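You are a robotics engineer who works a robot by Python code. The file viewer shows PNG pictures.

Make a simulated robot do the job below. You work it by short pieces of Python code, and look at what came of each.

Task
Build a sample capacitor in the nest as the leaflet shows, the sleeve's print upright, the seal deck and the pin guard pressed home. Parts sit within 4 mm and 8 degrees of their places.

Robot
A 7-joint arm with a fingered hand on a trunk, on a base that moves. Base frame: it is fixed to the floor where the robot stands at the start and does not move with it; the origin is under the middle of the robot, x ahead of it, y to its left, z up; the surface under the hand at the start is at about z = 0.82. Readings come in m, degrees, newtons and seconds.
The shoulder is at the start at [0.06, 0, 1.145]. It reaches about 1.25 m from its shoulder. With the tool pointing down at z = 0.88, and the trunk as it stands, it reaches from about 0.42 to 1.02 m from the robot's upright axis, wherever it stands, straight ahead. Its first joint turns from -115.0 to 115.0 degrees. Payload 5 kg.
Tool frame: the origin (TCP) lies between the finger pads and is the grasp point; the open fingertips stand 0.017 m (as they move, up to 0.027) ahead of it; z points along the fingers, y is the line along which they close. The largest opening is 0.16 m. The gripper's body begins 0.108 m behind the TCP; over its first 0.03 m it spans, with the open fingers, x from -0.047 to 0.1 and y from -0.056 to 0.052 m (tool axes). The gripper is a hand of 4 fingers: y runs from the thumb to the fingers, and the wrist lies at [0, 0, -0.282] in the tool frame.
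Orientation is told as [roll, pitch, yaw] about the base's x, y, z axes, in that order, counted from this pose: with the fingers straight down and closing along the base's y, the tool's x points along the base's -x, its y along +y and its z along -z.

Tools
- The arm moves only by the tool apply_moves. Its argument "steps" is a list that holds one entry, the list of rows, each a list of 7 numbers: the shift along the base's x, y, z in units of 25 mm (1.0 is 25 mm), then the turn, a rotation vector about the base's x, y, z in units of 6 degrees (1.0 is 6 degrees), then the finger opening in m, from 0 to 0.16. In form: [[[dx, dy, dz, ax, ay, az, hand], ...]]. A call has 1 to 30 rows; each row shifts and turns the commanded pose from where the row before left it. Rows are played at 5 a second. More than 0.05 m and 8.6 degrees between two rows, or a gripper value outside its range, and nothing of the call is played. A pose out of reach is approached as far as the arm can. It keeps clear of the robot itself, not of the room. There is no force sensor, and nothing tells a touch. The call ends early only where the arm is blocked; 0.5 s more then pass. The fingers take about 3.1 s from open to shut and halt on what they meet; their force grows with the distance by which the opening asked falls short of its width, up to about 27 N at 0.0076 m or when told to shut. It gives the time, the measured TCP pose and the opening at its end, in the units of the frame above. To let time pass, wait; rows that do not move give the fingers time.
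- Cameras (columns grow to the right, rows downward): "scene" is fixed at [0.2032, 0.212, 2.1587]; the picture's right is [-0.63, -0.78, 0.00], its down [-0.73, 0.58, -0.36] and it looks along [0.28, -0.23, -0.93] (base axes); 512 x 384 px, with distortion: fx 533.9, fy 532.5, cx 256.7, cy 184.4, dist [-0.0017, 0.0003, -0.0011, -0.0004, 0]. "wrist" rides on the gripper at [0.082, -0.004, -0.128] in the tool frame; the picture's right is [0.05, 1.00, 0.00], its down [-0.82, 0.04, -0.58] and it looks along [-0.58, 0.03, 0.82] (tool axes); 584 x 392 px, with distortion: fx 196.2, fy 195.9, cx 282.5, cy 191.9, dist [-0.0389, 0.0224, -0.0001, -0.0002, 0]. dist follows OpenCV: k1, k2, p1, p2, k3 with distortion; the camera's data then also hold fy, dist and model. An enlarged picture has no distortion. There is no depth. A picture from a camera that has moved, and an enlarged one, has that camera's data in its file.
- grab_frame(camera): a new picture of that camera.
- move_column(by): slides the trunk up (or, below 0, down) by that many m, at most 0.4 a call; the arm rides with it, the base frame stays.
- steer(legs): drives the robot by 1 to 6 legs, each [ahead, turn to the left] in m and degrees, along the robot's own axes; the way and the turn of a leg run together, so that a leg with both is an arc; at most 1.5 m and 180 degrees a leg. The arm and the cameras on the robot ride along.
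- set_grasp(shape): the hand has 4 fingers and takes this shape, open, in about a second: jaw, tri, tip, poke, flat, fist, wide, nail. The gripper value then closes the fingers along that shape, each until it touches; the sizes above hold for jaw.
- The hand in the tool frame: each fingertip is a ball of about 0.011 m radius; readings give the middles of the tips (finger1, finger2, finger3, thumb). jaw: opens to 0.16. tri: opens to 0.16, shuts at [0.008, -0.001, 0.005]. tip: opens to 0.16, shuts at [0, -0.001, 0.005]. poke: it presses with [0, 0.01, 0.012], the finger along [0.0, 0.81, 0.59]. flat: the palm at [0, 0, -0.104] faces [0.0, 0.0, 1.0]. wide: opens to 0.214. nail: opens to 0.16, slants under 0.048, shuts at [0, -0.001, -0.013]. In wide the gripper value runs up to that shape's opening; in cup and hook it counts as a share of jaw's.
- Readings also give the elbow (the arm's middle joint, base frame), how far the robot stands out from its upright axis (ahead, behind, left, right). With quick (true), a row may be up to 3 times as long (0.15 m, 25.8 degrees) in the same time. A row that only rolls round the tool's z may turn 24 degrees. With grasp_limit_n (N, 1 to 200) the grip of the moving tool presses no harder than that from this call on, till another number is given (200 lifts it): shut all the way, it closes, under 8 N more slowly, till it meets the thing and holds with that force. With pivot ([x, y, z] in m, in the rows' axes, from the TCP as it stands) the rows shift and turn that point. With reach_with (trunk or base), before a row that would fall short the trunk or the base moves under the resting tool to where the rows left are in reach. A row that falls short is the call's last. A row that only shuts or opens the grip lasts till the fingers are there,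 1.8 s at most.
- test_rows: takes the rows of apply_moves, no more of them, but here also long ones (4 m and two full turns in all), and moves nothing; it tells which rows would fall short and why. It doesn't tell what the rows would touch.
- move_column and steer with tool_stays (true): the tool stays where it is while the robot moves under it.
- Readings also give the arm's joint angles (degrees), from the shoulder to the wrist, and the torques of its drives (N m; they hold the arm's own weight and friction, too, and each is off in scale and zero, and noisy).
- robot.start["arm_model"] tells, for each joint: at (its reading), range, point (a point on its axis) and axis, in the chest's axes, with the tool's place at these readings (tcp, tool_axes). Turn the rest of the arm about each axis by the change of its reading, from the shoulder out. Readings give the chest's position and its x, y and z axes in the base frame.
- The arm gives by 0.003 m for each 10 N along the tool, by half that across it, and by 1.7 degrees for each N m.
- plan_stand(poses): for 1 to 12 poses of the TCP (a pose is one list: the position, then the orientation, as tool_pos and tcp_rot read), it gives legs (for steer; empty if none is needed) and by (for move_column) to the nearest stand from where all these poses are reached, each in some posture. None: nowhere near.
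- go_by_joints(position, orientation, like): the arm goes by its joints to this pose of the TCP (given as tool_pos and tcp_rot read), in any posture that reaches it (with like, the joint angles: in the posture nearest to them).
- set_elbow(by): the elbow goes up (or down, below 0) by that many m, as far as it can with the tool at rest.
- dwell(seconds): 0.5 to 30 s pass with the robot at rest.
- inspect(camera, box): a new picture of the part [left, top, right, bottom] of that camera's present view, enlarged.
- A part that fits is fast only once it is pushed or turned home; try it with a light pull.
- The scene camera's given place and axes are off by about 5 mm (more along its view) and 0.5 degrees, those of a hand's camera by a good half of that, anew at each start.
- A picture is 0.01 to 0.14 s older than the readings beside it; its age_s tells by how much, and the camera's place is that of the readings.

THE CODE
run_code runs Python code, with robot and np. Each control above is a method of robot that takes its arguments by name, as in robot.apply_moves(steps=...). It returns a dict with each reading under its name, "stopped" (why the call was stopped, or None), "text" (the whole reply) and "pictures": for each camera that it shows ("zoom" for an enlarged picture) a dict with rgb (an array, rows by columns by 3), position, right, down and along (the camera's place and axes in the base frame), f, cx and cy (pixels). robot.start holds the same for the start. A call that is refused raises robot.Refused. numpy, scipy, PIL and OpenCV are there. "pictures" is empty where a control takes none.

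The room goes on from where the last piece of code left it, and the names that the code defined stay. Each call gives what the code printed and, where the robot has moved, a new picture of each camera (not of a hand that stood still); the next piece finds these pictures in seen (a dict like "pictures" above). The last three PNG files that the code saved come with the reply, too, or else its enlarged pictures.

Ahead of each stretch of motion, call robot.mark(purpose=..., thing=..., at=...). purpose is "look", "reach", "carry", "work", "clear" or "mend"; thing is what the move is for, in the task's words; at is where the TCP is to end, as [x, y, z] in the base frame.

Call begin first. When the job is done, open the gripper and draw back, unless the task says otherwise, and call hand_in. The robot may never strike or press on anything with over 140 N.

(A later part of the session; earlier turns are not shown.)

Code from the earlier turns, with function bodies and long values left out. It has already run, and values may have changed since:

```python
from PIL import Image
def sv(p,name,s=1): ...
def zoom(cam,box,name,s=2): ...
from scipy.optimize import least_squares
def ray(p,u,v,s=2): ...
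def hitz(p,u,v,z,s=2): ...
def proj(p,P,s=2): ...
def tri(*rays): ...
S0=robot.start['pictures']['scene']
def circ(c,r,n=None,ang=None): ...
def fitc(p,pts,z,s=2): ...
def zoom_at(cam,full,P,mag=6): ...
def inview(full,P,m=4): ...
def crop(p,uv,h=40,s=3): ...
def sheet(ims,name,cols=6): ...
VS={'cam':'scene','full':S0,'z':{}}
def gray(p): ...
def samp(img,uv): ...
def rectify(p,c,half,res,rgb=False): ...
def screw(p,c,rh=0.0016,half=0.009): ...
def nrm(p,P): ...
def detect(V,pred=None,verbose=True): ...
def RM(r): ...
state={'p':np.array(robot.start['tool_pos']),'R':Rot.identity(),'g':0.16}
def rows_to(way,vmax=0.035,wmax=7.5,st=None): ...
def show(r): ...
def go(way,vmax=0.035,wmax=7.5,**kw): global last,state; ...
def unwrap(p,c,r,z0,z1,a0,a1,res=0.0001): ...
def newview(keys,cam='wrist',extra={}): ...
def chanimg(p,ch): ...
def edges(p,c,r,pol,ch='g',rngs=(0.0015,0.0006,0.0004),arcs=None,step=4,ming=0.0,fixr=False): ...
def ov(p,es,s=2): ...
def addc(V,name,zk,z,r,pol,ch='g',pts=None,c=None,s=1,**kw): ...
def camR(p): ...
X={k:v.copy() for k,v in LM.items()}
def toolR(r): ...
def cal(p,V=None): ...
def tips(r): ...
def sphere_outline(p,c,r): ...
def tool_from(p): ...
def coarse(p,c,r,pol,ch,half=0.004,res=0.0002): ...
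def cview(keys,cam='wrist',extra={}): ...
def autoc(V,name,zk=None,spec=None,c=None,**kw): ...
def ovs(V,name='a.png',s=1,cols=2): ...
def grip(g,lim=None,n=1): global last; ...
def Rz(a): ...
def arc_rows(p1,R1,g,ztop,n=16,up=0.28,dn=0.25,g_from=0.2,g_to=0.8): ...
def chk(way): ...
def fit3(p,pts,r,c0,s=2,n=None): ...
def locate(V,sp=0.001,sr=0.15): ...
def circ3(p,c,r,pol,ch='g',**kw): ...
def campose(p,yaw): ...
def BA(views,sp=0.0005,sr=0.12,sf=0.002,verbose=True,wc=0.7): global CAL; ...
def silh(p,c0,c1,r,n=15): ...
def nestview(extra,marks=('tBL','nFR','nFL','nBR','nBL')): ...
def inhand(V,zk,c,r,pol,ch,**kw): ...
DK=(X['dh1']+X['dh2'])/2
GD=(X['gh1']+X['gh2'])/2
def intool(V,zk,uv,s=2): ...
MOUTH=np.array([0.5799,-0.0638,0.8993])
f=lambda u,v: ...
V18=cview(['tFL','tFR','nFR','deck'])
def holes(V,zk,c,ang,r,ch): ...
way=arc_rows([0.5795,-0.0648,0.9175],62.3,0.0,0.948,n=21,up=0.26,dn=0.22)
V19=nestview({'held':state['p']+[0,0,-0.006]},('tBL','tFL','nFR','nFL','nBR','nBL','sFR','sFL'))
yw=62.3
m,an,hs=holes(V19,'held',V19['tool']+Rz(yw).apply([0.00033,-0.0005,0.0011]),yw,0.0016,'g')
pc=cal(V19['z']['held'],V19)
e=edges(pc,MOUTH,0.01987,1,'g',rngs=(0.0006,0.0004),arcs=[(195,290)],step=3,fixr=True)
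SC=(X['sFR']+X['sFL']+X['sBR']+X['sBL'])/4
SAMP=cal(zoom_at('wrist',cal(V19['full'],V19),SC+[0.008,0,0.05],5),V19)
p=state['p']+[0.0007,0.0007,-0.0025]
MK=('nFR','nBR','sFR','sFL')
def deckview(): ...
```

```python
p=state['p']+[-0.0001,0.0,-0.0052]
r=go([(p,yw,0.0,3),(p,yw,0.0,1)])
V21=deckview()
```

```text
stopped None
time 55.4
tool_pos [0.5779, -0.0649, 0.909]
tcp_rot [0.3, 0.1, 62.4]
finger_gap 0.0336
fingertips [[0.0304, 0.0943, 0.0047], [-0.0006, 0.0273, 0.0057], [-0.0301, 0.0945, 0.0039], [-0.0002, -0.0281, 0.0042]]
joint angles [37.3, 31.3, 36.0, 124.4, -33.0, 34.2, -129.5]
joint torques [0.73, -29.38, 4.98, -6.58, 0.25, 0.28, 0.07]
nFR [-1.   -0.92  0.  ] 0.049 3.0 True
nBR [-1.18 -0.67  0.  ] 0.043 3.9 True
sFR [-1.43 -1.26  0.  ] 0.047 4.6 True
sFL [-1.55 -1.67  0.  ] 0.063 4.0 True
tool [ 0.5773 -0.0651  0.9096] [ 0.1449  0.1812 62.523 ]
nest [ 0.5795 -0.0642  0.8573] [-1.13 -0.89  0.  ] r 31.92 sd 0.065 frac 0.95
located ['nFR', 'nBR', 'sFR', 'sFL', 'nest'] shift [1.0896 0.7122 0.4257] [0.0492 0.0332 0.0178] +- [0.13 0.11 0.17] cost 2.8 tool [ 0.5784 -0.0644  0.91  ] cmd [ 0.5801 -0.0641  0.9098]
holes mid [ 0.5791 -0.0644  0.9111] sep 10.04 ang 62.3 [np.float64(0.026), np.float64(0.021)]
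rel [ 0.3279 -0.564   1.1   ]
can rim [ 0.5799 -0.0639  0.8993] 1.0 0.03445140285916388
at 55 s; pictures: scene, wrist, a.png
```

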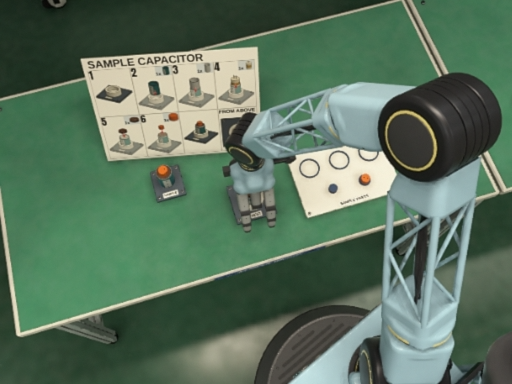

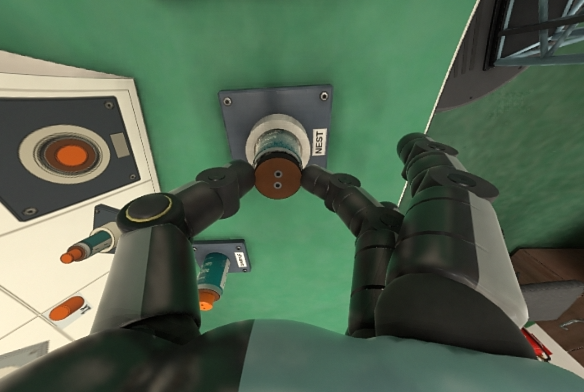

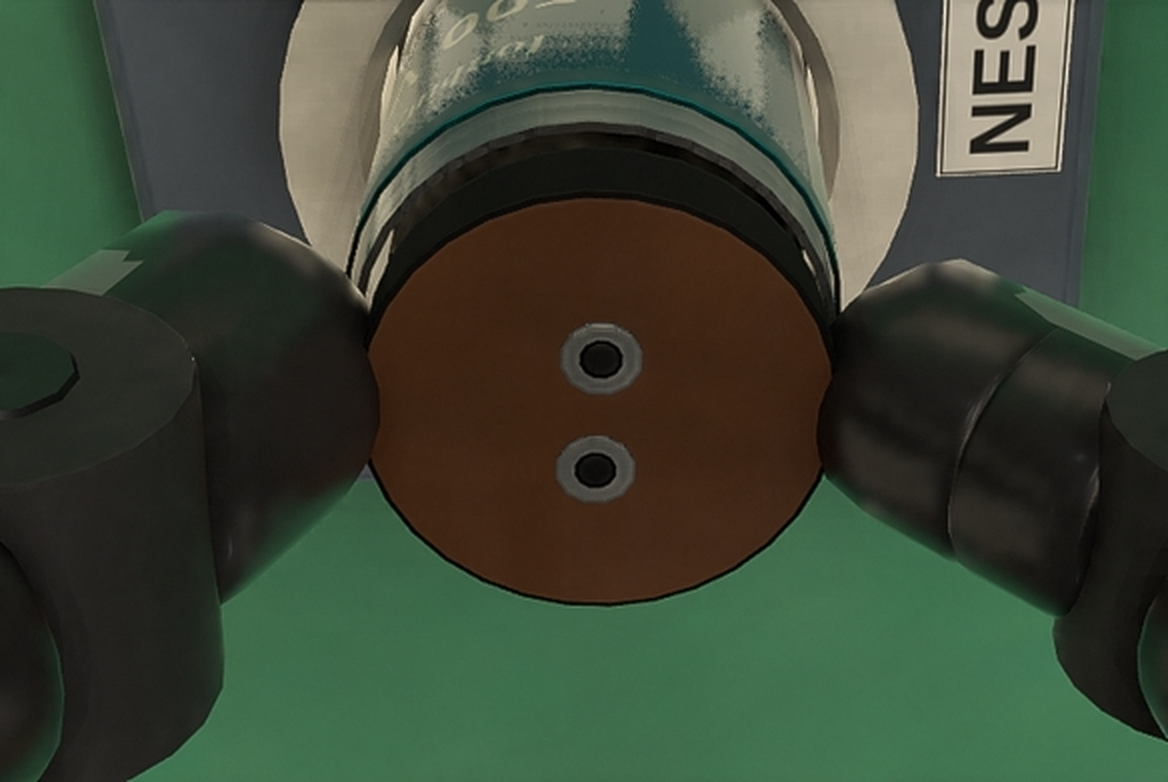

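```python
yw=71.0
p=state['p']+[0.0006,0.0004,-0.0005]
r=go([(p,yw,0.0,3),(p,yw,0.0,1)])
V22=deckview()
```

```text
stopped None
time 56.4
tool_pos [0.5804, -0.0635, 0.9089]
tcp_rot [0.3, 0.1, 70.9]
finger_gap 0.0336
fingertips [[0.0304, 0.0943, 0.0047], [-0.0006, 0.0273, 0.0057], [-0.0301, 0.0945, 0.0039], [-0.0002, -0.0281, 0.0042]]
joint angles [38.7, 32.1, 38.0, 124.2, -35.0, 35.0, -136.2]
joint torques [1.14, -29.74, 5.58, -7.11, 0.23, 0.17, 0.1]
nFR [-0.68 -0.1   0.  ] 0.047 3.8 True
nBR [-1.25  0.27  0.  ] 0.044 3.9 True
sFR [-1.84 -1.01  0.  ] 0.053 4.4 True
sFL [-1.98 -1.45  0.  ] 0.074 4.0 True
tool [ 0.5786 -0.0642  0.9076] [ 0.235   0.1943 70.9833]
nest [ 0.5796 -0.0635  0.8573] [-1.09 -0.25  0.  ] r 31.71 sd 0.061 frac 0.97
located ['nFR', 'nBR', 'sFR', 'sFL', 'nest'] shift [ 0.9569 -0.2444  1.246 ] [-0.002   0.037   0.0149] +- [0.13 0.11 0.17] cost 2.3 tool [ 0.5796 -0.0645  0.9089] cmd [ 0.5807 -0.0637  0.9093]
holes mid [ 0.5803 -0.0643  0.91  ] sep 10.06 ang 70.7 [np.float64(0.019), np.float64(0.022)]
rel [ 0.352  -0.5692  1.1   ]
can rim [ 0.58   -0.064   0.8993] 1.0 0.026726444461989494
at 56 s; pictures: scene, wrist, a.png
```

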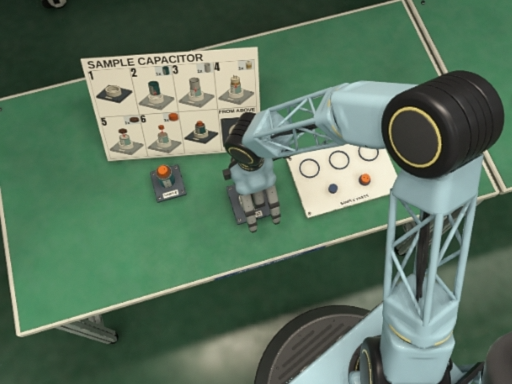

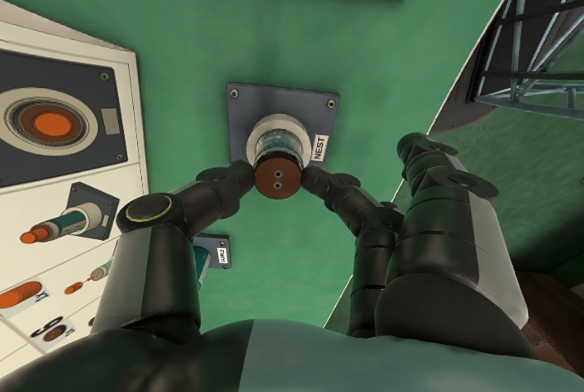

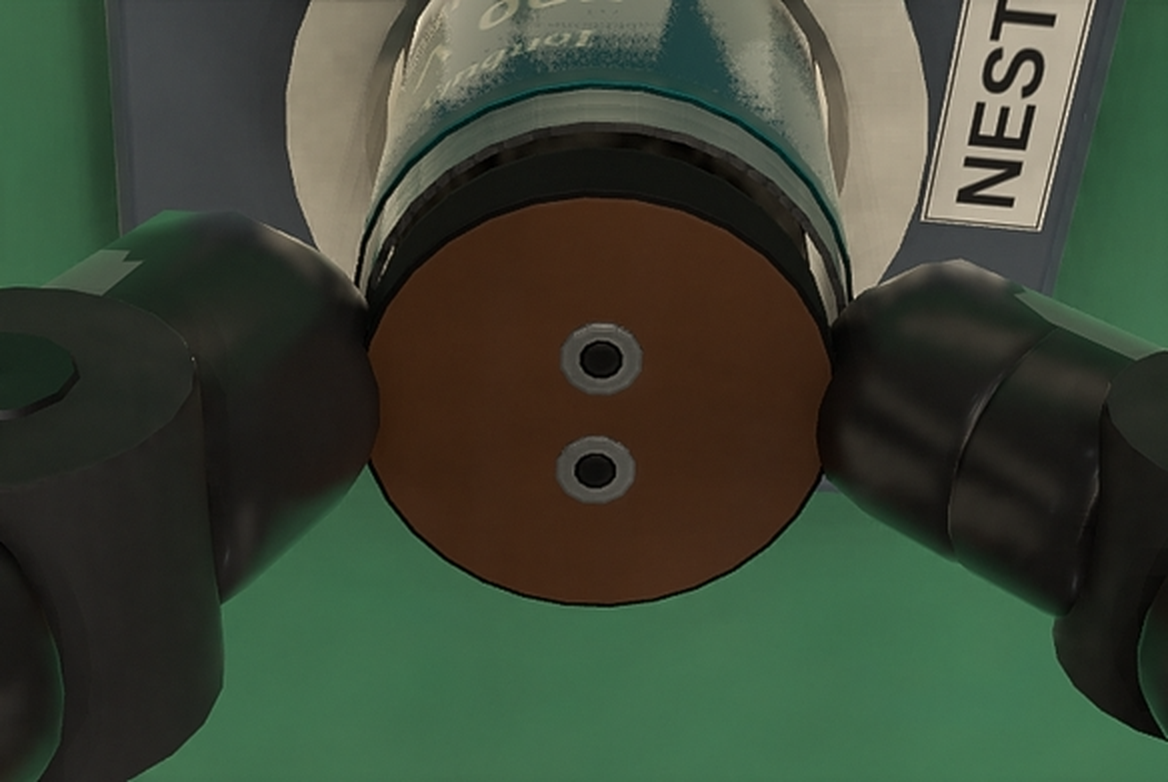

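```python
yw=69.5
p=state['p']+[-0.0002,0.0003,-0.0008]
r=go([(p,yw,0.0,1),(p,yw,0.0,1)])
r=grip(0.046)
V23=nestview({'held':MOUTH},MK); V23['z']['top']=zoom_at('wrist',cal(V23['full'],V23),MOUTH,6)
pc=cal(V23['z']['top'],V23); sv(pc,'a.png',2)
```

```text
stopped None
time 57.2
tool_pos [0.5802, -0.0629, 0.9093]
tcp_rot [0.2, 0.0, 69.3]
finger_gap 0.0336
fingertips [[0.0304, 0.0943, 0.0047], [-0.0006, 0.0273, 0.0057], [-0.0301, 0.0945, 0.0039], [-0.0002, -0.0281, 0.0042]]
joint angles [38.4, 32.0, 37.6, 124.3, -34.7, 34.7, -134.8]
joint torques [0.42, -30.39, 5.17, -7.34, 0.33, 0.19, -0.01]
stopped None
time 58.7
tool_pos [0.5803, -0.0628, 0.9095]
tcp_rot [0.3, 0.0, 69.3]
finger_gap 0.0451
fingertips [[0.0307, 0.1219, -0.0128], [0.0003, 0.0342, 0.0069], [-0.0293, 0.1232, -0.013], [-0.0006, -0.0364, 0.0039]]
joint angles [38.4, 32.0, 37.6, 124.2, -34.7, 34.8, -134.9]
joint torques [0.72, -29.95, 5.47, -7.05, 0.25, 0.3, 0.11]
nFR [0.49 0.84 0.  ] 0.043 3.8 True
nBR [0.14 1.22 0.  ] 0.045 4.0 True
sFR [-0.15  0.63  0.  ] 0.066 4.4 True
sFL [-0.12  0.41  0.  ] 0.055 3.8 True
tool [ 0.5794 -0.0627  0.9079] [ 0.2099  0.1341 69.489 ]
nest [ 0.5809 -0.0624  0.8573] [0.21 0.91 0.  ] r 31.87 sd 0.060 frac 0.97
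located ['nFR', 'nBR', 'sFR', 'sFL', 'nest'] shift [-0.2161 -1.1203  0.7031] [-0.011   0.0888 -0.0027] +- [0.13 0.11 0.17] cost 3.3 tool [ 0.5792 -0.0638  0.9086] cmd [ 0.5805 -0.0634  0.9085]
at 59 s; pictures: scene, wrist, a.png
```

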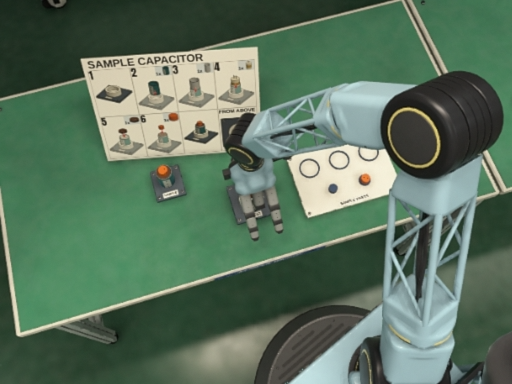

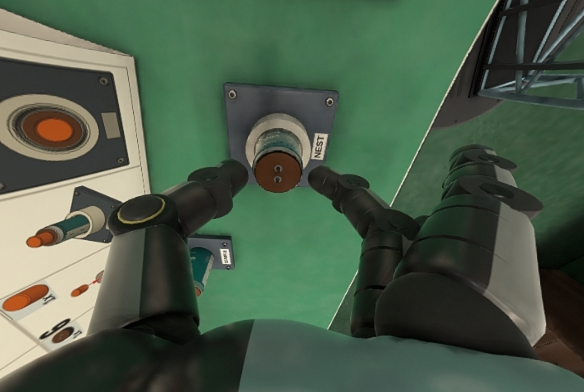

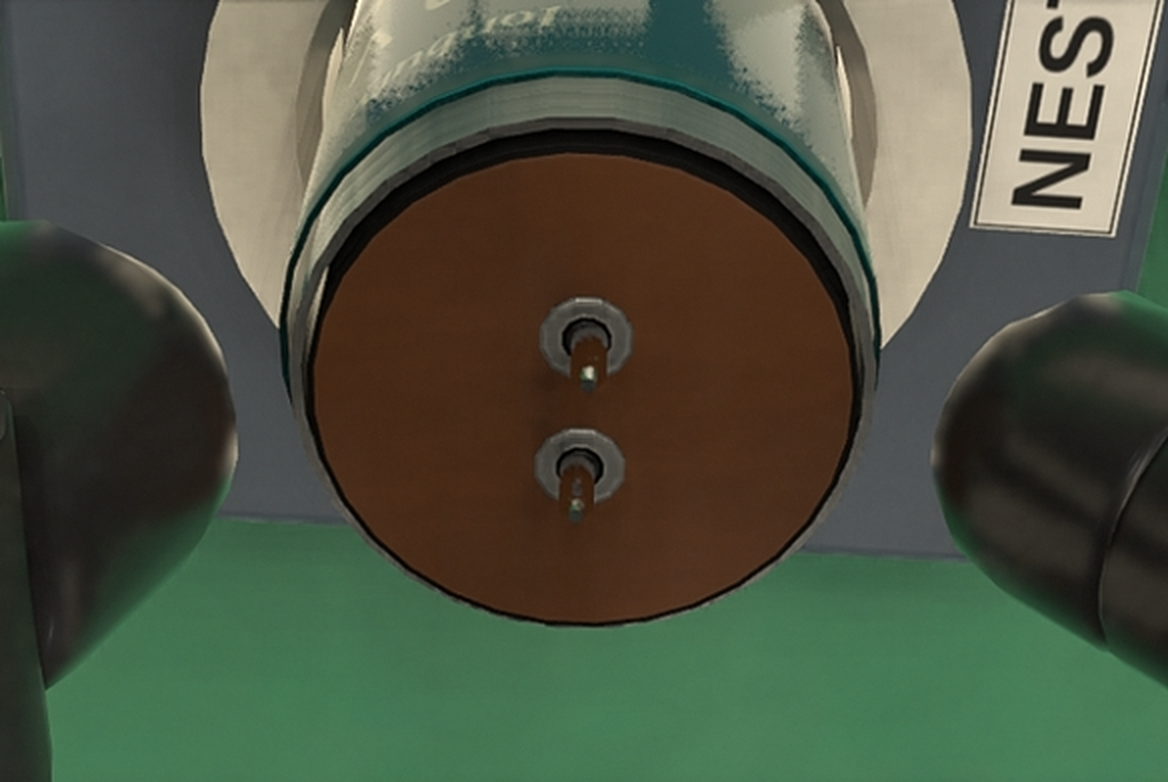

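```python
def deckstate(V,zk='top',z0=0.901,arcs=None,y=None):
    pc=cal(V['z'][zk],V); y=state['R'].as_euler('xyz',degrees=True)[2] if y is None else y
    e=circ3(pc,[*MOUTH[:2],z0],0.01819,-1,'r',half=0.002,arcs=arcs,rngs=(0.0005,0.0003))
    er=edges(pc,MOUTH,0.01987,1,'g',rngs=(0.0005,0.0003),arcs=[(y+130,y+230)],step=3,fixr=True); print('can rim',er['c'],er['frac'],er['sd'])
    o=pc['position']; d=e['c']-o; u=d[:2]/np.linalg.norm(d[:2]); k=((er['c']-o)[:2]@u)/(d[:2]@u); print('deck top if coaxial',o+k*d)
    return e,er
e,er=deckstate(V23); pc=cal(V23['z']['top'],V23); ov(pc,[e,er]).save('a.png')
a=hitz(pc,589,381,0.9065);b=hitz(pc,575,513,0.9065); print('pins',(a+b)/2,np.linalg.norm(a-b),np.degrees(np.arctan2(*(b-a)[1::-1])))
a=hitz(pc,586,339,0.902);b=hitz(pc,580,466,0.902); print('holes',(a+b)/2,np.linalg.norm(a-b),np.degrees(np.arctan2(*(b-a)[1::-1])))
# sample: triangulate guard holes, can rim, deck rim
psS=cal(VS['z']['sample'],VS)
print('sample holes',tri(ray(SAMP,535,514),ray(psS,504,324)),tri(ray(SAMP,554,547),ray(psS,458,337)))
h=(tri(ray(SAMP,535,514),ray(psS,504,324))[0]+tri(ray(SAMP,554,547),ray(psS,458,337))[0])/2
for nm,rad,pts in(('can rim',0.01987,[(540,354),(620,363),(690,400),(710,440),(690,467)]),('deck',0.01819,[(540,362),(620,371),(680,402),(699,440),(680,470)]),('guard foot',0.012,[(560,392),(600,397),(640,417),(510,402)]),('sleeve',0.02114,[(560,309),(640,320),(700,352)])):
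    ff=lambda z:[(np.linalg.norm((hitz(SAMP,u,v,z[0])-h)[:2])-rad)*1000 for u,v in pts]
    s=least_squares(ff,[0.896],x_scale=0.001); print(nm,s.x,np.round(s.fun,2))
```

```text
circle [ 0.58   -0.0637  0.9006] r at z 18.14 sd 0.033 frac 1.00
can rim [ 0.5799 -0.0639  0.8993] 1.0 0.03189684292309834
deck top if coaxial [ 0.5799 -0.0639  0.901 ]
pins [ 0.5799 -0.0637  0.9065] 0.010135086827696331 66.50312022466026
holes [ 0.5797 -0.0644  0.902 ] 0.009793373827103503 69.3636604768779
sample holes (array([0.7602, 0.0753, 0.9108]), [0.0001, 0.0001]) (array([0.7639, 0.0847, 0.9107]), [0.0, 0.0])
can rim [0.8951] [-0.13  0.09 -0.18  0.02 -0.32]
deck [0.8954] [-0.08  0.2   0.15  0.1   0.47]
guard foot [0.8966] [-0.06  0.17 -0.07 -0.12]
sleeve [0.889] [-0.09  0.24 -0.22]
at 59 s; pictures: a.png
```

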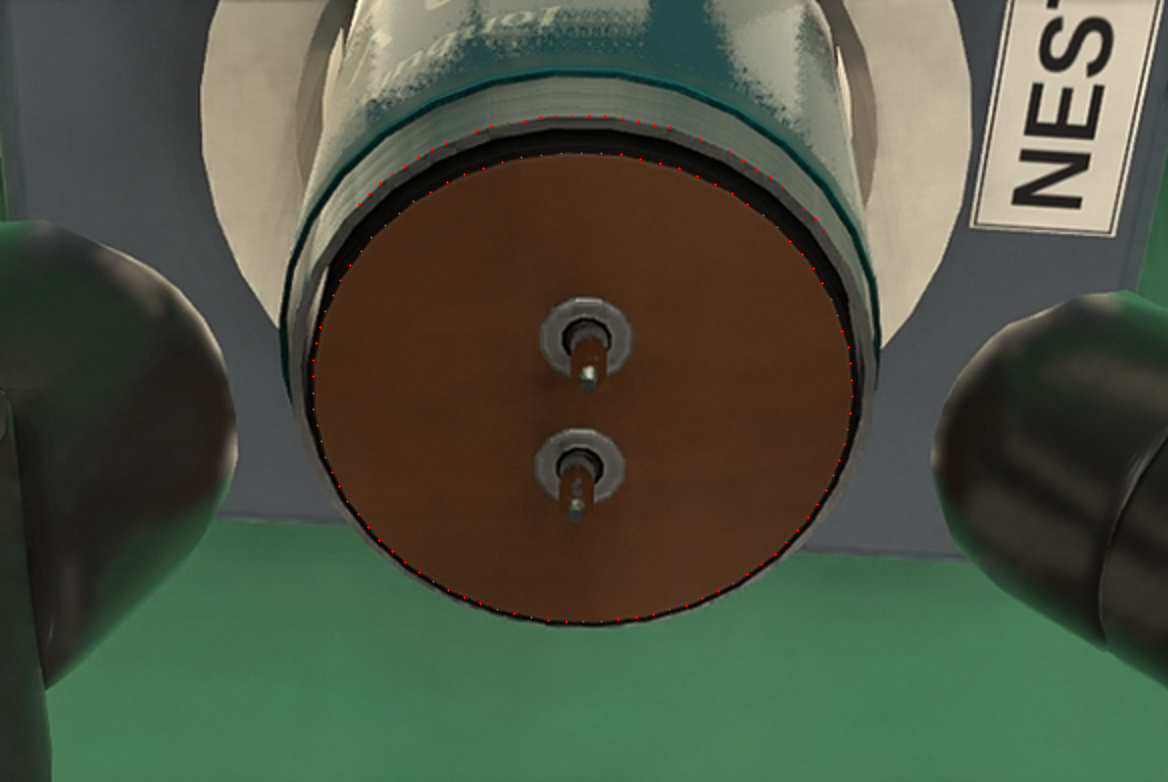

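```python
p0=state['p'].copy(); yw=68.0
robot.mark(purpose='work',thing='seal deck',at=[float(p0[0]),float(p0[1]),0.908])
p=np.array([p0[0],p0[1],0.918])
r=go([(p-[0,0,0.003],yw,0.040,1),(p,yw,0.028,1)],grasp_limit_n=200)
r=grip(0.004)
V24=nestview({'held':MOUTH+[0,0,0.005]},MK); sv(V24['z']['held'],'a.png',2)
print('pinch centre',V24['tool']+toolR(last)@((np.array(last['fingertips'][1])+last['fingertips'][3])/2))
```

```text
stopped None
time 59.6
tool_pos [0.58, -0.0627, 0.9173]
tcp_rot [0.2, 0.1, 68.1]
finger_gap 0.0309
fingertips [[0.03, 0.121, -0.0125], [-0.0001, 0.0254, 0.0061], [-0.0298, 0.1251, -0.0151], [-0.0004, -0.0279, 0.0036]]
joint angles [38.8, 31.1, 38.1, 124.1, -33.5, 35.5, -134.6]
joint torques [1.13, -29.3, 5.35, -7.08, 0.2, 0.32, 0.08]
stopped None
time 61.3
tool_pos [0.58, -0.0628, 0.9171]
tcp_rot [0.2, 0.2, 68.1]
finger_gap 0.0044
fingertips [[0.0302, 0.1252, -0.0152], [0.0004, 0.0122, 0.0055], [-0.0297, 0.1219, -0.0115], [0.0003, -0.0146, 0.004]]
joint angles [38.8, 31.1, 38.2, 124.1, -33.5, 35.5, -134.6]
joint torques [1.0, -29.34, 5.42, -7.16, 0.28, 0.3, 0.1]
nFR [-0.75 -0.15  0.  ] 0.042 3.7 True
nBR [-0.86  0.08  0.  ] 0.044 3.9 True
sFR [-0.93 -0.17  0.  ] 0.061 4.5 True
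sFL [-0.85 -0.29  0.  ] 0.086 4.0 True
tool [ 0.5784 -0.0638  0.9174] [ 0.2397  0.1704 68.2248]
nest [ 0.5799 -0.0634  0.8573] [-0.81 -0.08  0.  ] r 31.95 sd 0.064 frac 1.00
located ['nFR', 'nBR', 'sFR', 'sFL', 'nest'] shift [0.8469 0.0487 0.2078] [-0.0101  0.0415  0.011 ] +- [0.15 0.12 0.18] cost 2.2 tool [ 0.5793 -0.0637  0.9176] cmd [ 0.5805 -0.0634  0.918 ]
pinch centre [ 0.5802 -0.0645  0.9128]
at 61 s; pictures: scene, wrist, a.png
```

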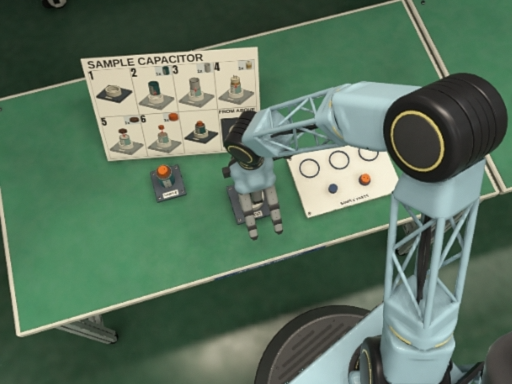

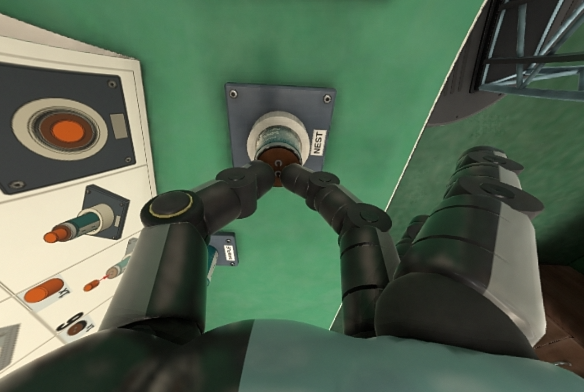

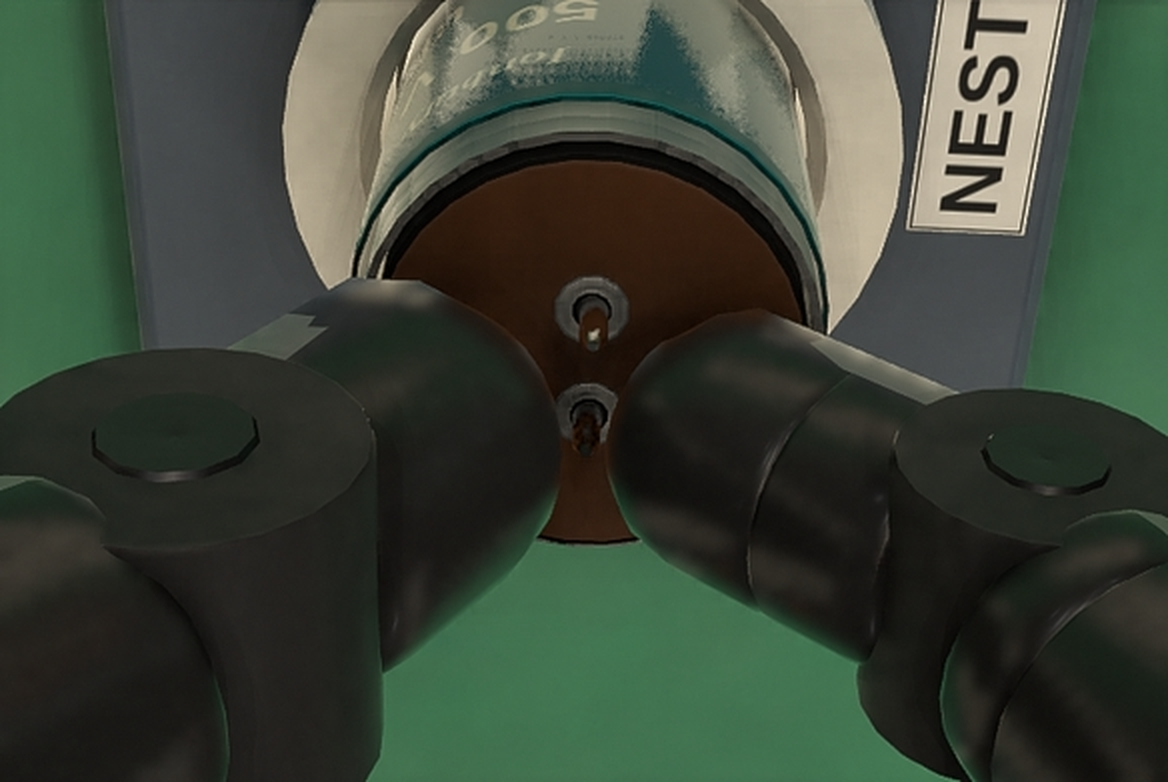

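```python
TQ0=np.array(last['joint torques'])
p=state['p']+[0,0.0002,-0.010]
r=go([(p,yw,0.004,5),(p,yw,0.004,1)])
print('dtorque',np.array(r['joint torques'])-TQ0)
V25=nestview({'held':MOUTH+[0,0,0.002]},MK); sv(V25['z']['held'],'a.png',2)
def deckfront(V,zk='held'):
    pc=cal(V['z'][zk],V); y=state['R'].as_euler('xyz',degrees=True)[2]
    er=edges(pc,MOUTH,0.01987,1,'g',rngs=(0.0006,0.0003),arcs=[(y+135,y+225)],step=3,fixr=True)
    ed=edges(pc,[*er['c'][:2],0.9002],0.01819,-1,'r',rngs=(0.0009,0.0004),arcs=[(y+140,y+220)],step=3,fixr=True)
    o=pc['position']; P=ed['pts']; zs=[]
    for q in P:
        zs.append(least_squares(lambda z:(np.linalg.norm((o+(q-o)*(z[0]-o[2])/(q[2]-o[2])-er['c'])[:2])-0.01819)*1000,[0.9],x_scale=0.001).x[0])
    print('can rim',er['c'],er['frac'],'deck front over rim (mm) %.2f'%((np.median(zs)-MOUTH[2])*1000),ed['frac'])
deckfront(V24);deckfront(V25)
```

```text
stopped None
time 62.7
tool_pos [0.5815, -0.0636, 0.9153]
tcp_rot [-0.3, 0.1, 68.3]
finger_gap 0.0051
fingertips [[0.0302, 0.1252, -0.0152], [-0.0001, 0.0136, 0.0058], [-0.03, 0.1248, -0.0142], [-0.0005, -0.0141, 0.0038]]
joint angles [38.3, 31.3, 37.6, 124.3, -34.3, 34.6, -134.0]
joint torques [1.36, -20.8, 2.91, -2.53, 0.47, 0.7, 0.05]
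dtorque [ 0.36  8.54 -2.51  4.63  0.19  0.4  -0.05]
nFR [-1.36  0.37  0.  ] 0.046 3.7 True
nBR [-1.43  0.48  0.  ] 0.048 4.0 True
sFR [-1.4  0.1  0. ] 0.072 4.4 True
sFL [-1.28  0.04  0.  ] 0.074 3.8 True
tool [ 0.5793 -0.0638  0.9143] [-0.3011  0.1834 68.2655]
nest [ 0.5793 -0.0629  0.8573] [-1.34  0.39  0.  ] r 31.94 sd 0.071 frac 1.00
located ['nFR', 'nBR', 'sFR', 'sFL', 'nest'] shift [ 1.3392 -0.3762  0.0737] [-0.0027 -0.0043  0.0539] +- [0.14 0.12 0.17] cost 2.4 tool [ 0.5806 -0.0642  0.9144] cmd [ 0.5805 -0.0632  0.908 ]
can rim [ 0.58   -0.0639  0.8993] 1.0 deck front over rim (mm) 1.82 1.0
can rim [ 0.5805 -0.0641  0.8993] 1.0 deck front over rim (mm) 0.64 1.0
at 63 s; pictures: scene, wrist, a.png
```

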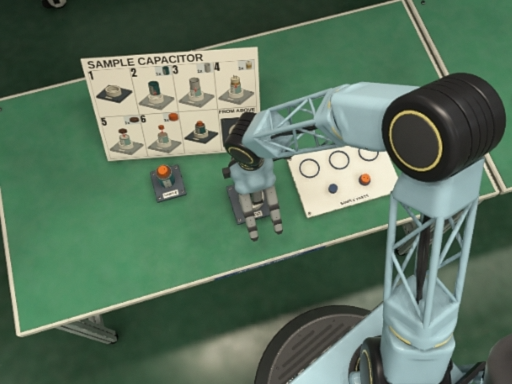

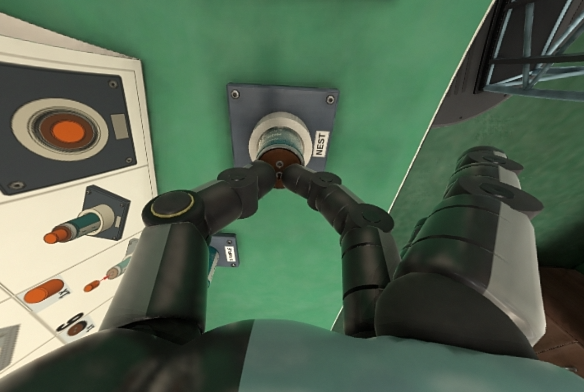

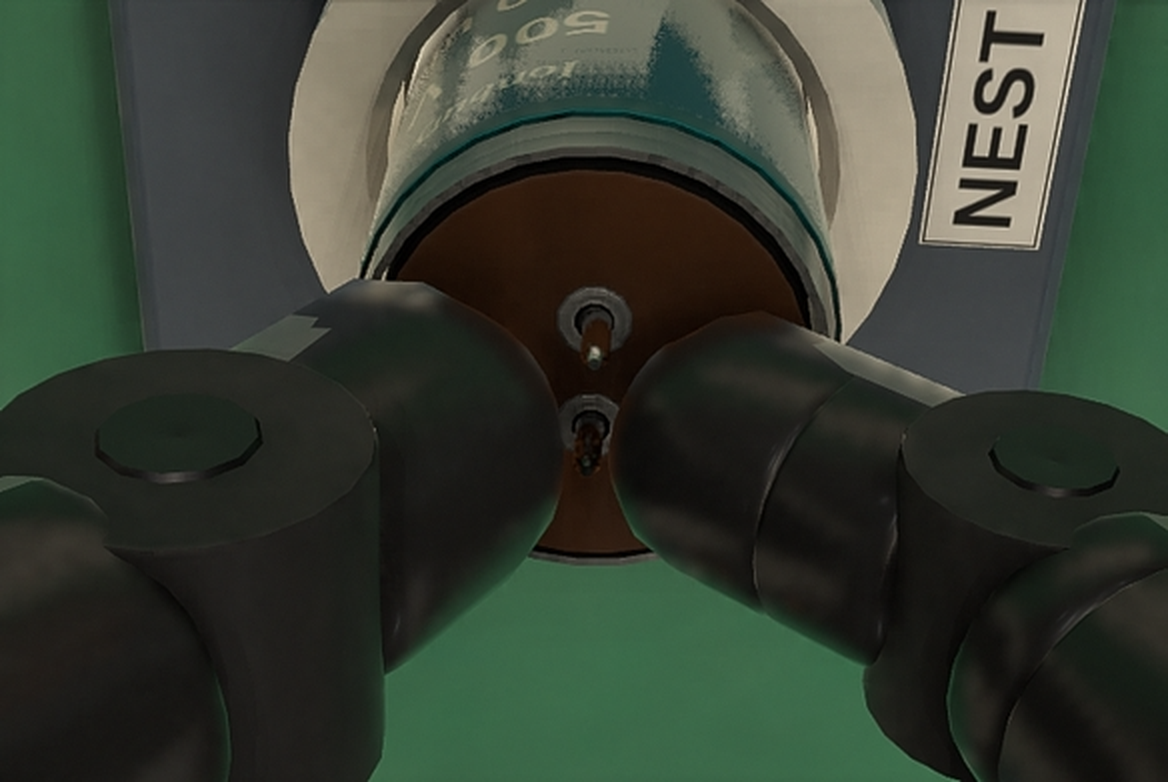

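```python
p=state['p']+[-0.0005,0.0002,-0.005]
r=go([(p,yw,0.004,3),(p,yw,0.004,2)])
print('dtorque',np.array(r['joint torques'])-TQ0)
V26=nestview({'held':MOUTH+[0,0,0.002]},MK); sv(V26['z']['held'],'a.png',2)
deckfront(V26)
```

```text
stopped None
time 64.2
tool_pos [0.5821, -0.0651, 0.9137]
tcp_rot [-0.5, 0.2, 68.3]
finger_gap 0.0032
fingertips [[0.0302, 0.1252, -0.0152], [-0.0001, 0.0107, 0.0062], [-0.03, 0.1248, -0.0142], [0.0002, -0.0126, 0.0043]]
joint angles [38.1, 31.4, 37.4, 124.1, -34.5, 34.6, -133.7]
joint torques [0.58, -15.3, 1.54, -0.85, 0.43, 0.16, 0.11]
dtorque [-0.42 14.04 -3.88  6.31  0.15 -0.14  0.01]
nFR [-0.53 -1.45  0.  ] 0.051 3.8 True
nBR [-0.96 -1.1   0.  ] 0.046 4.1 True
sFR [-1.53 -2.04  0.  ] 0.046 4.4 True
sFL [-1.59 -2.34  0.  ] 0.076 4.0 True
tool [ 0.5807 -0.0652  0.9129] [-0.4883  0.2244 68.3172]
nest [ 0.5798 -0.0647  0.8573] [-0.9  -1.47  0.  ] r 31.80 sd 0.059 frac 0.97
located ['nFR', 'nBR', 'sFR', 'sFL', 'nest'] shift [0.8199 1.1172 0.9702] [ 0.0226  0.065  -0.0124] +- [0.14 0.12 0.17] cost 2.6 tool [ 0.5815 -0.064   0.9139] cmd [ 0.58  -0.063  0.903]
can rim [ 0.5801 -0.0634  0.8993] 0.9666666666666667 deck front over rim (mm) -0.04 1.0
at 64 s; pictures: scene, wrist, a.png
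```

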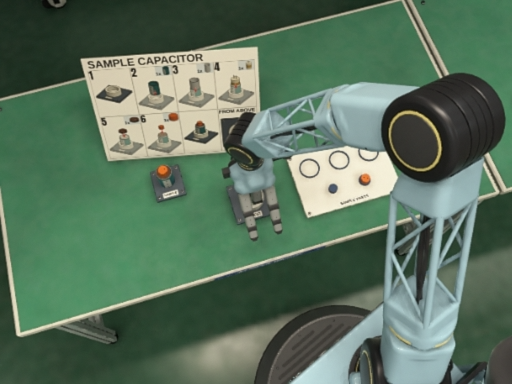

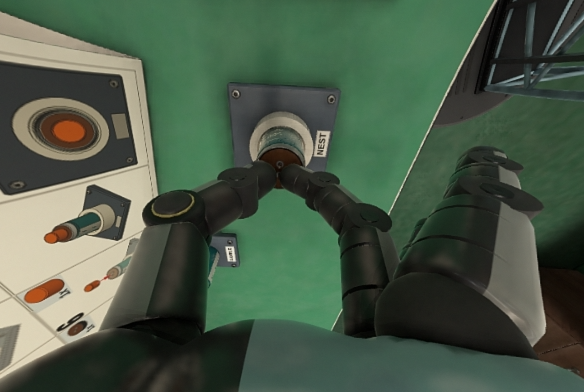

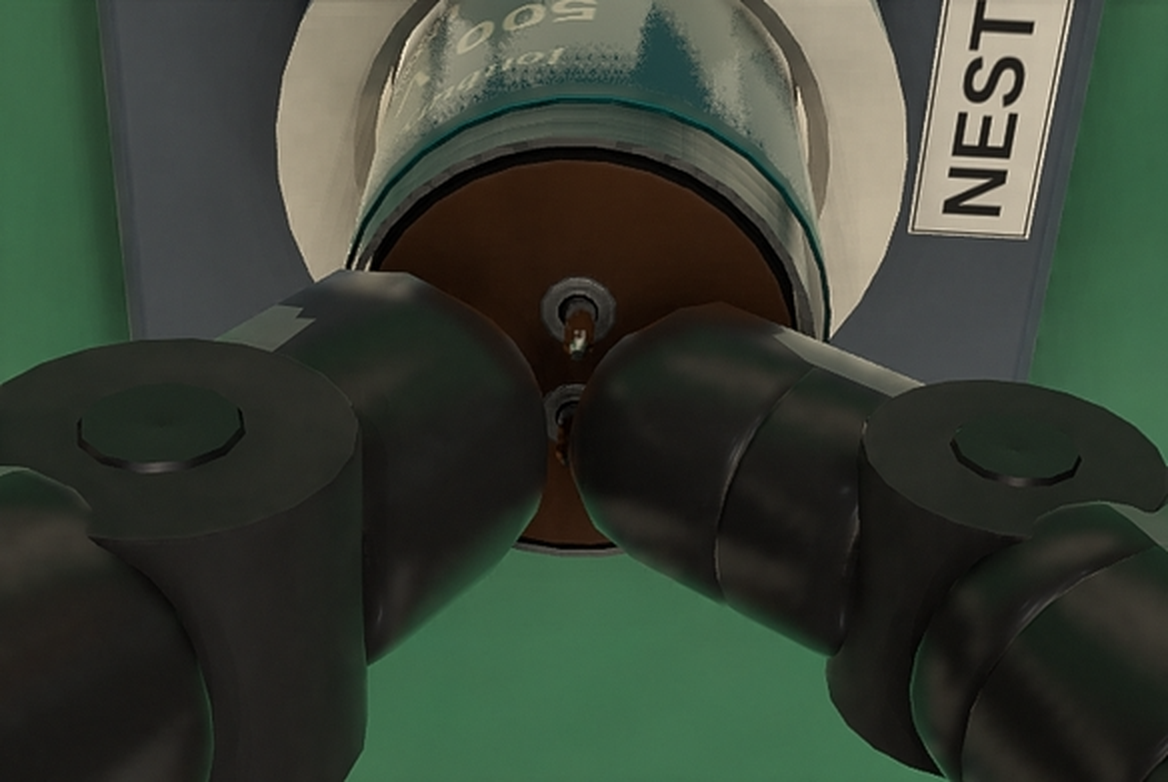

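```python
robot.mark(purpose='clear',thing='seal deck',at=[0.5802,-0.0632,0.93])
p=np.array([0.5802,-0.0632,0.917])
r=go([(p,yw,0.004,3),(p+[0,0,0.006],yw,0.016,1),(p+[0,0,0.012],yw,0.040,2),(p+[0,0,0.012],yw,0.040,1)])
V27=nestview({},MK); V27['z']['top']=zoom_at('wrist',cal(V27['full'],V27),MOUTH,6)
e,er=deckstate(V27,z0=0.8995); deckfront(V27,'top'); pc=cal(V27['z']['top'],V27); sv(pc,'a.png',2)
```

```text
stopped None
time 66.1
tool_pos [0.5785, -0.064, 0.9291]
tcp_rot [0.3, 0.2, 68.1]
finger_gap 0.0394
fingertips [[0.0302, 0.1252, -0.0152], [-0.0001, 0.0306, 0.0059], [-0.03, 0.1248, -0.0142], [0.0, -0.0316, 0.0047]]
joint angles [39.9, 30.0, 39.3, 124.0, -32.3, 36.7, -135.7]
joint torques [0.29, -28.3, 4.85, -7.04, 0.25, 0.22, 0.13]
nFR [-0.13 -1.2   0.  ] 0.04 3.7 True
nBR [-0.67 -0.93  0.  ] 0.048 3.9 True
sFR [-1.27 -2.44  0.  ] 0.063 4.4 True
sFL [-1.29 -2.92  0.  ] 0.068 4.2 True
tool [ 0.5785 -0.0654  0.9282] [ 0.1527  0.2664 68.1683]
nest [ 0.5802 -0.0646  0.8573] [-0.47 -1.33  0.  ] r 31.79 sd 0.059 frac 1.00
located ['nFR', 'nBR', 'sFR', 'sFL', 'nest'] shift [0.2974 0.8494 1.2758] [0.0568 0.0089 0.0655] +- [0.17 0.14 0.19] cost 2.6 tool [ 0.5788 -0.0645  0.9295] cmd [ 0.5802 -0.0632  0.929 ]
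circle [ 0.5802 -0.0636  0.8994] r at z 18.18 sd 0.032 frac 1.00
can rim [ 0.5801 -0.0638  0.8993] 1.0 0.07097379265744173
deck top if coaxial [ 0.5801 -0.0638  0.8998]
can rim [ 0.5801 -0.0638  0.8993] 1.0 deck front over rim (mm) 0.64 1.0
at 66 s; pictures: scene, wrist, a.png
```

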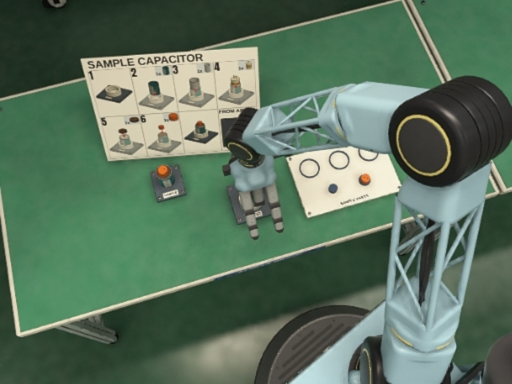

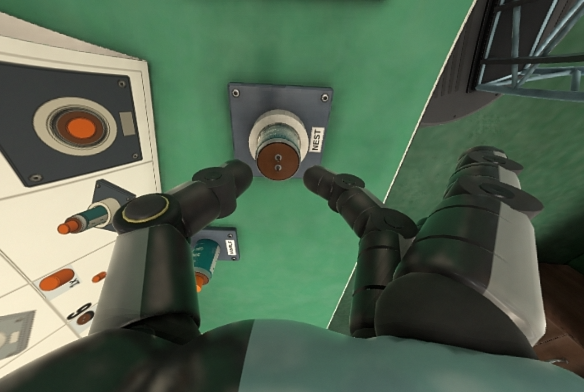

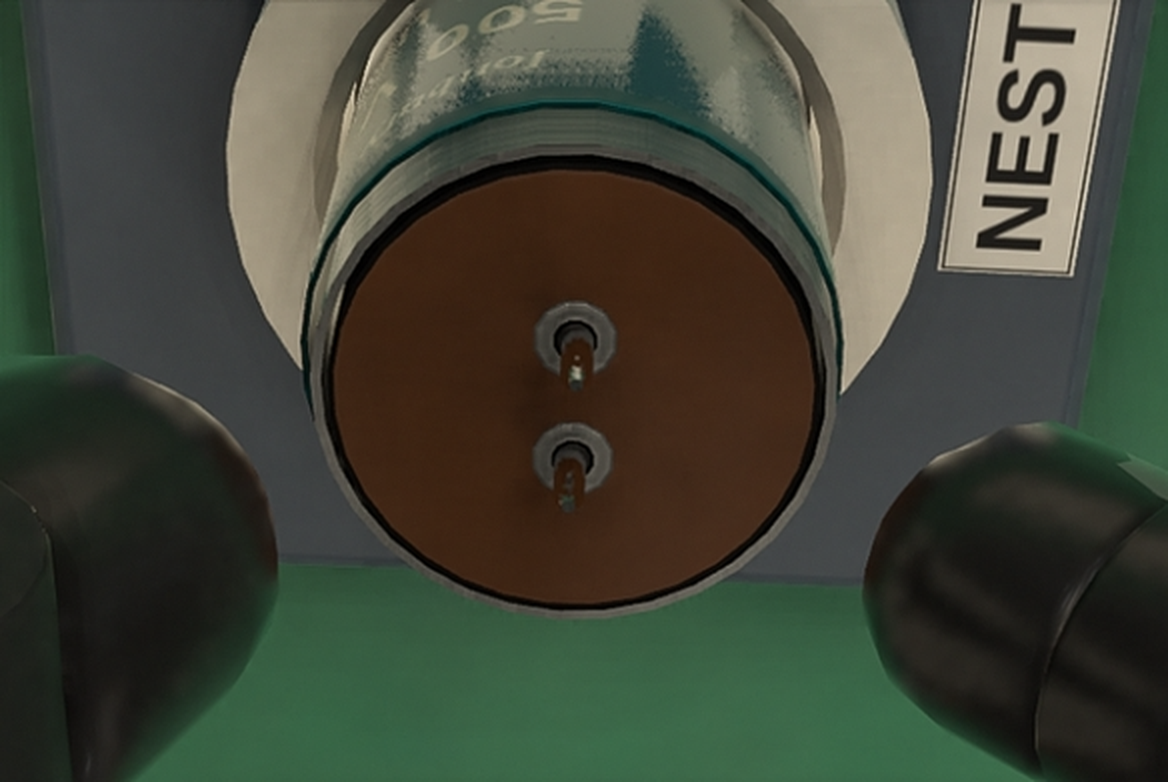

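```python
pc=cal(V27['z']['top'],V27)
a=hitz(pc,577,383,0.9065);b=hitz(pc,567,504,0.9065); print('pins',(a+b)/2,np.linalg.norm(a-b),np.degrees(np.arctan2(*(b-a)[1::-1])))
a=hitz(pc,575,339,0.9002);b=hitz(pc,572,458,0.9002); print('holes',(a+b)/2,np.linalg.norm(a-b),np.degrees(np.arctan2(*(b-a)[1::-1])))
MOUTH=np.array([0.5801,-0.0638,0.8993])
yw=38.4; tgt=np.array([*GD[:2],0.8528])+Rz(yw).apply([0.0,0.0005,0]); print(tgt)
way=arc_rows(tgt+[0,0,0.03],yw,0.040,0.942,n=15,up=0.2,dn=0.35)[:-1]+[(tgt+[0,0,0.024],yw,0.04),(tgt+[0,0,0.011],yw,0.04),(tgt+[0,0,0.003],yw,0.04),(tgt,yw,0.04),(tgt,yw,0.04)]
t=robot.test_rows(steps=[rows_to(way,0.049,8.5)[0]])['text']; print(t)
if t.startswith('every row'):
    robot.mark(purpose='reach',thing='pin guard',at=[float(x) for x in tgt])
    r=go(way,0.049,8.5)
    V28=cview(['tBL','tFL','tFR','tBR','guard']); V28['cmd']=(state['p'].copy(),state['R'])
    for k in('gh1','gh2'): autoc(V28,k)
    locate(V28); sv(V28['z']['guard'],'a.png',2)
    print('rel',Rz(-yw).apply(GD-V28['tool'])*1000)
    ps=cal(zoom_at('scene',S0,[0.58,-0.0635,0.88]),VS); Image.fromarray(ps['rgb']).crop((176,90,346,290)).resize((850,1000),Image.BICUBIC).save('b.png'); PS2=ps
```

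```text
pins [ 0.5802 -0.0635  0.9065] 0.009977279937844983 66.25373654376503
holes [ 0.58   -0.064   0.9002] 0.00993743123675945 69.18555855385104
[ 0.4357 -0.3335  0.8528]
every row is in reach
fingertips at the last pose, as now bent (base frame): [[0.334, -0.254, 0.868], [0.416, -0.31, 0.847], [0.381, -0.217, 0.868], [0.455, -0.359, 0.849]]
stopped None
time 70.1
tool_pos [0.4345, -0.3331, 0.8508]
tcp_rot [0.2, -0.1, 38.4]
finger_gap 0.0408
fingertips [[0.0302, 0.1252, -0.0152], [-0.0001, 0.0306, 0.0059], [-0.03, 0.1248, -0.0142], [0.0003, -0.0334, 0.0037]]
joint angles [62.3, 33.8, 24.1, 127.6, -32.9, 24.7, -140.0]
joint torques [0.76, -32.04, 3.98, -5.91, 0.28, 0.33, 0.07]
tBL [-2.36  0.25  0.  ] 0.113 5.7 True
tFL [-0.8 -0.5  0. ] 0.214 0.0 False
tFR [-1.54  0.98  0.  ] 0.045 5.2 True
tBR [-1.6   1.11  0.  ] 0.059 4.8 True
tool [ 0.4343 -0.3325  0.8519] [ 0.1195  0.1107 38.6533]
gh1 [ 0.4381 -0.3299  0.8524] [-1.74  0.82  0.  ] r 1.36 sd 0.020 frac 1.00
gh2 [ 0.4304 -0.3361  0.8524] [-1.69  0.86  0.  ] r 1.35 sd 0.018 frac 1.00
located ['tBL', 'tFR', 'tBR', 'gh1', 'gh2'] shift [ 1.5597 -0.9643  0.326 ] [0.0854 0.014  0.0011] +- [0.04 0.04 0.09] cost 3.2 tool [ 0.4359 -0.3335  0.8522] cmd [ 0.4357 -0.3335  0.8528]
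rel [-0.17   -0.3574  0.2584]
at 70 s; pictures: scene, wrist, a.png, b.png
```

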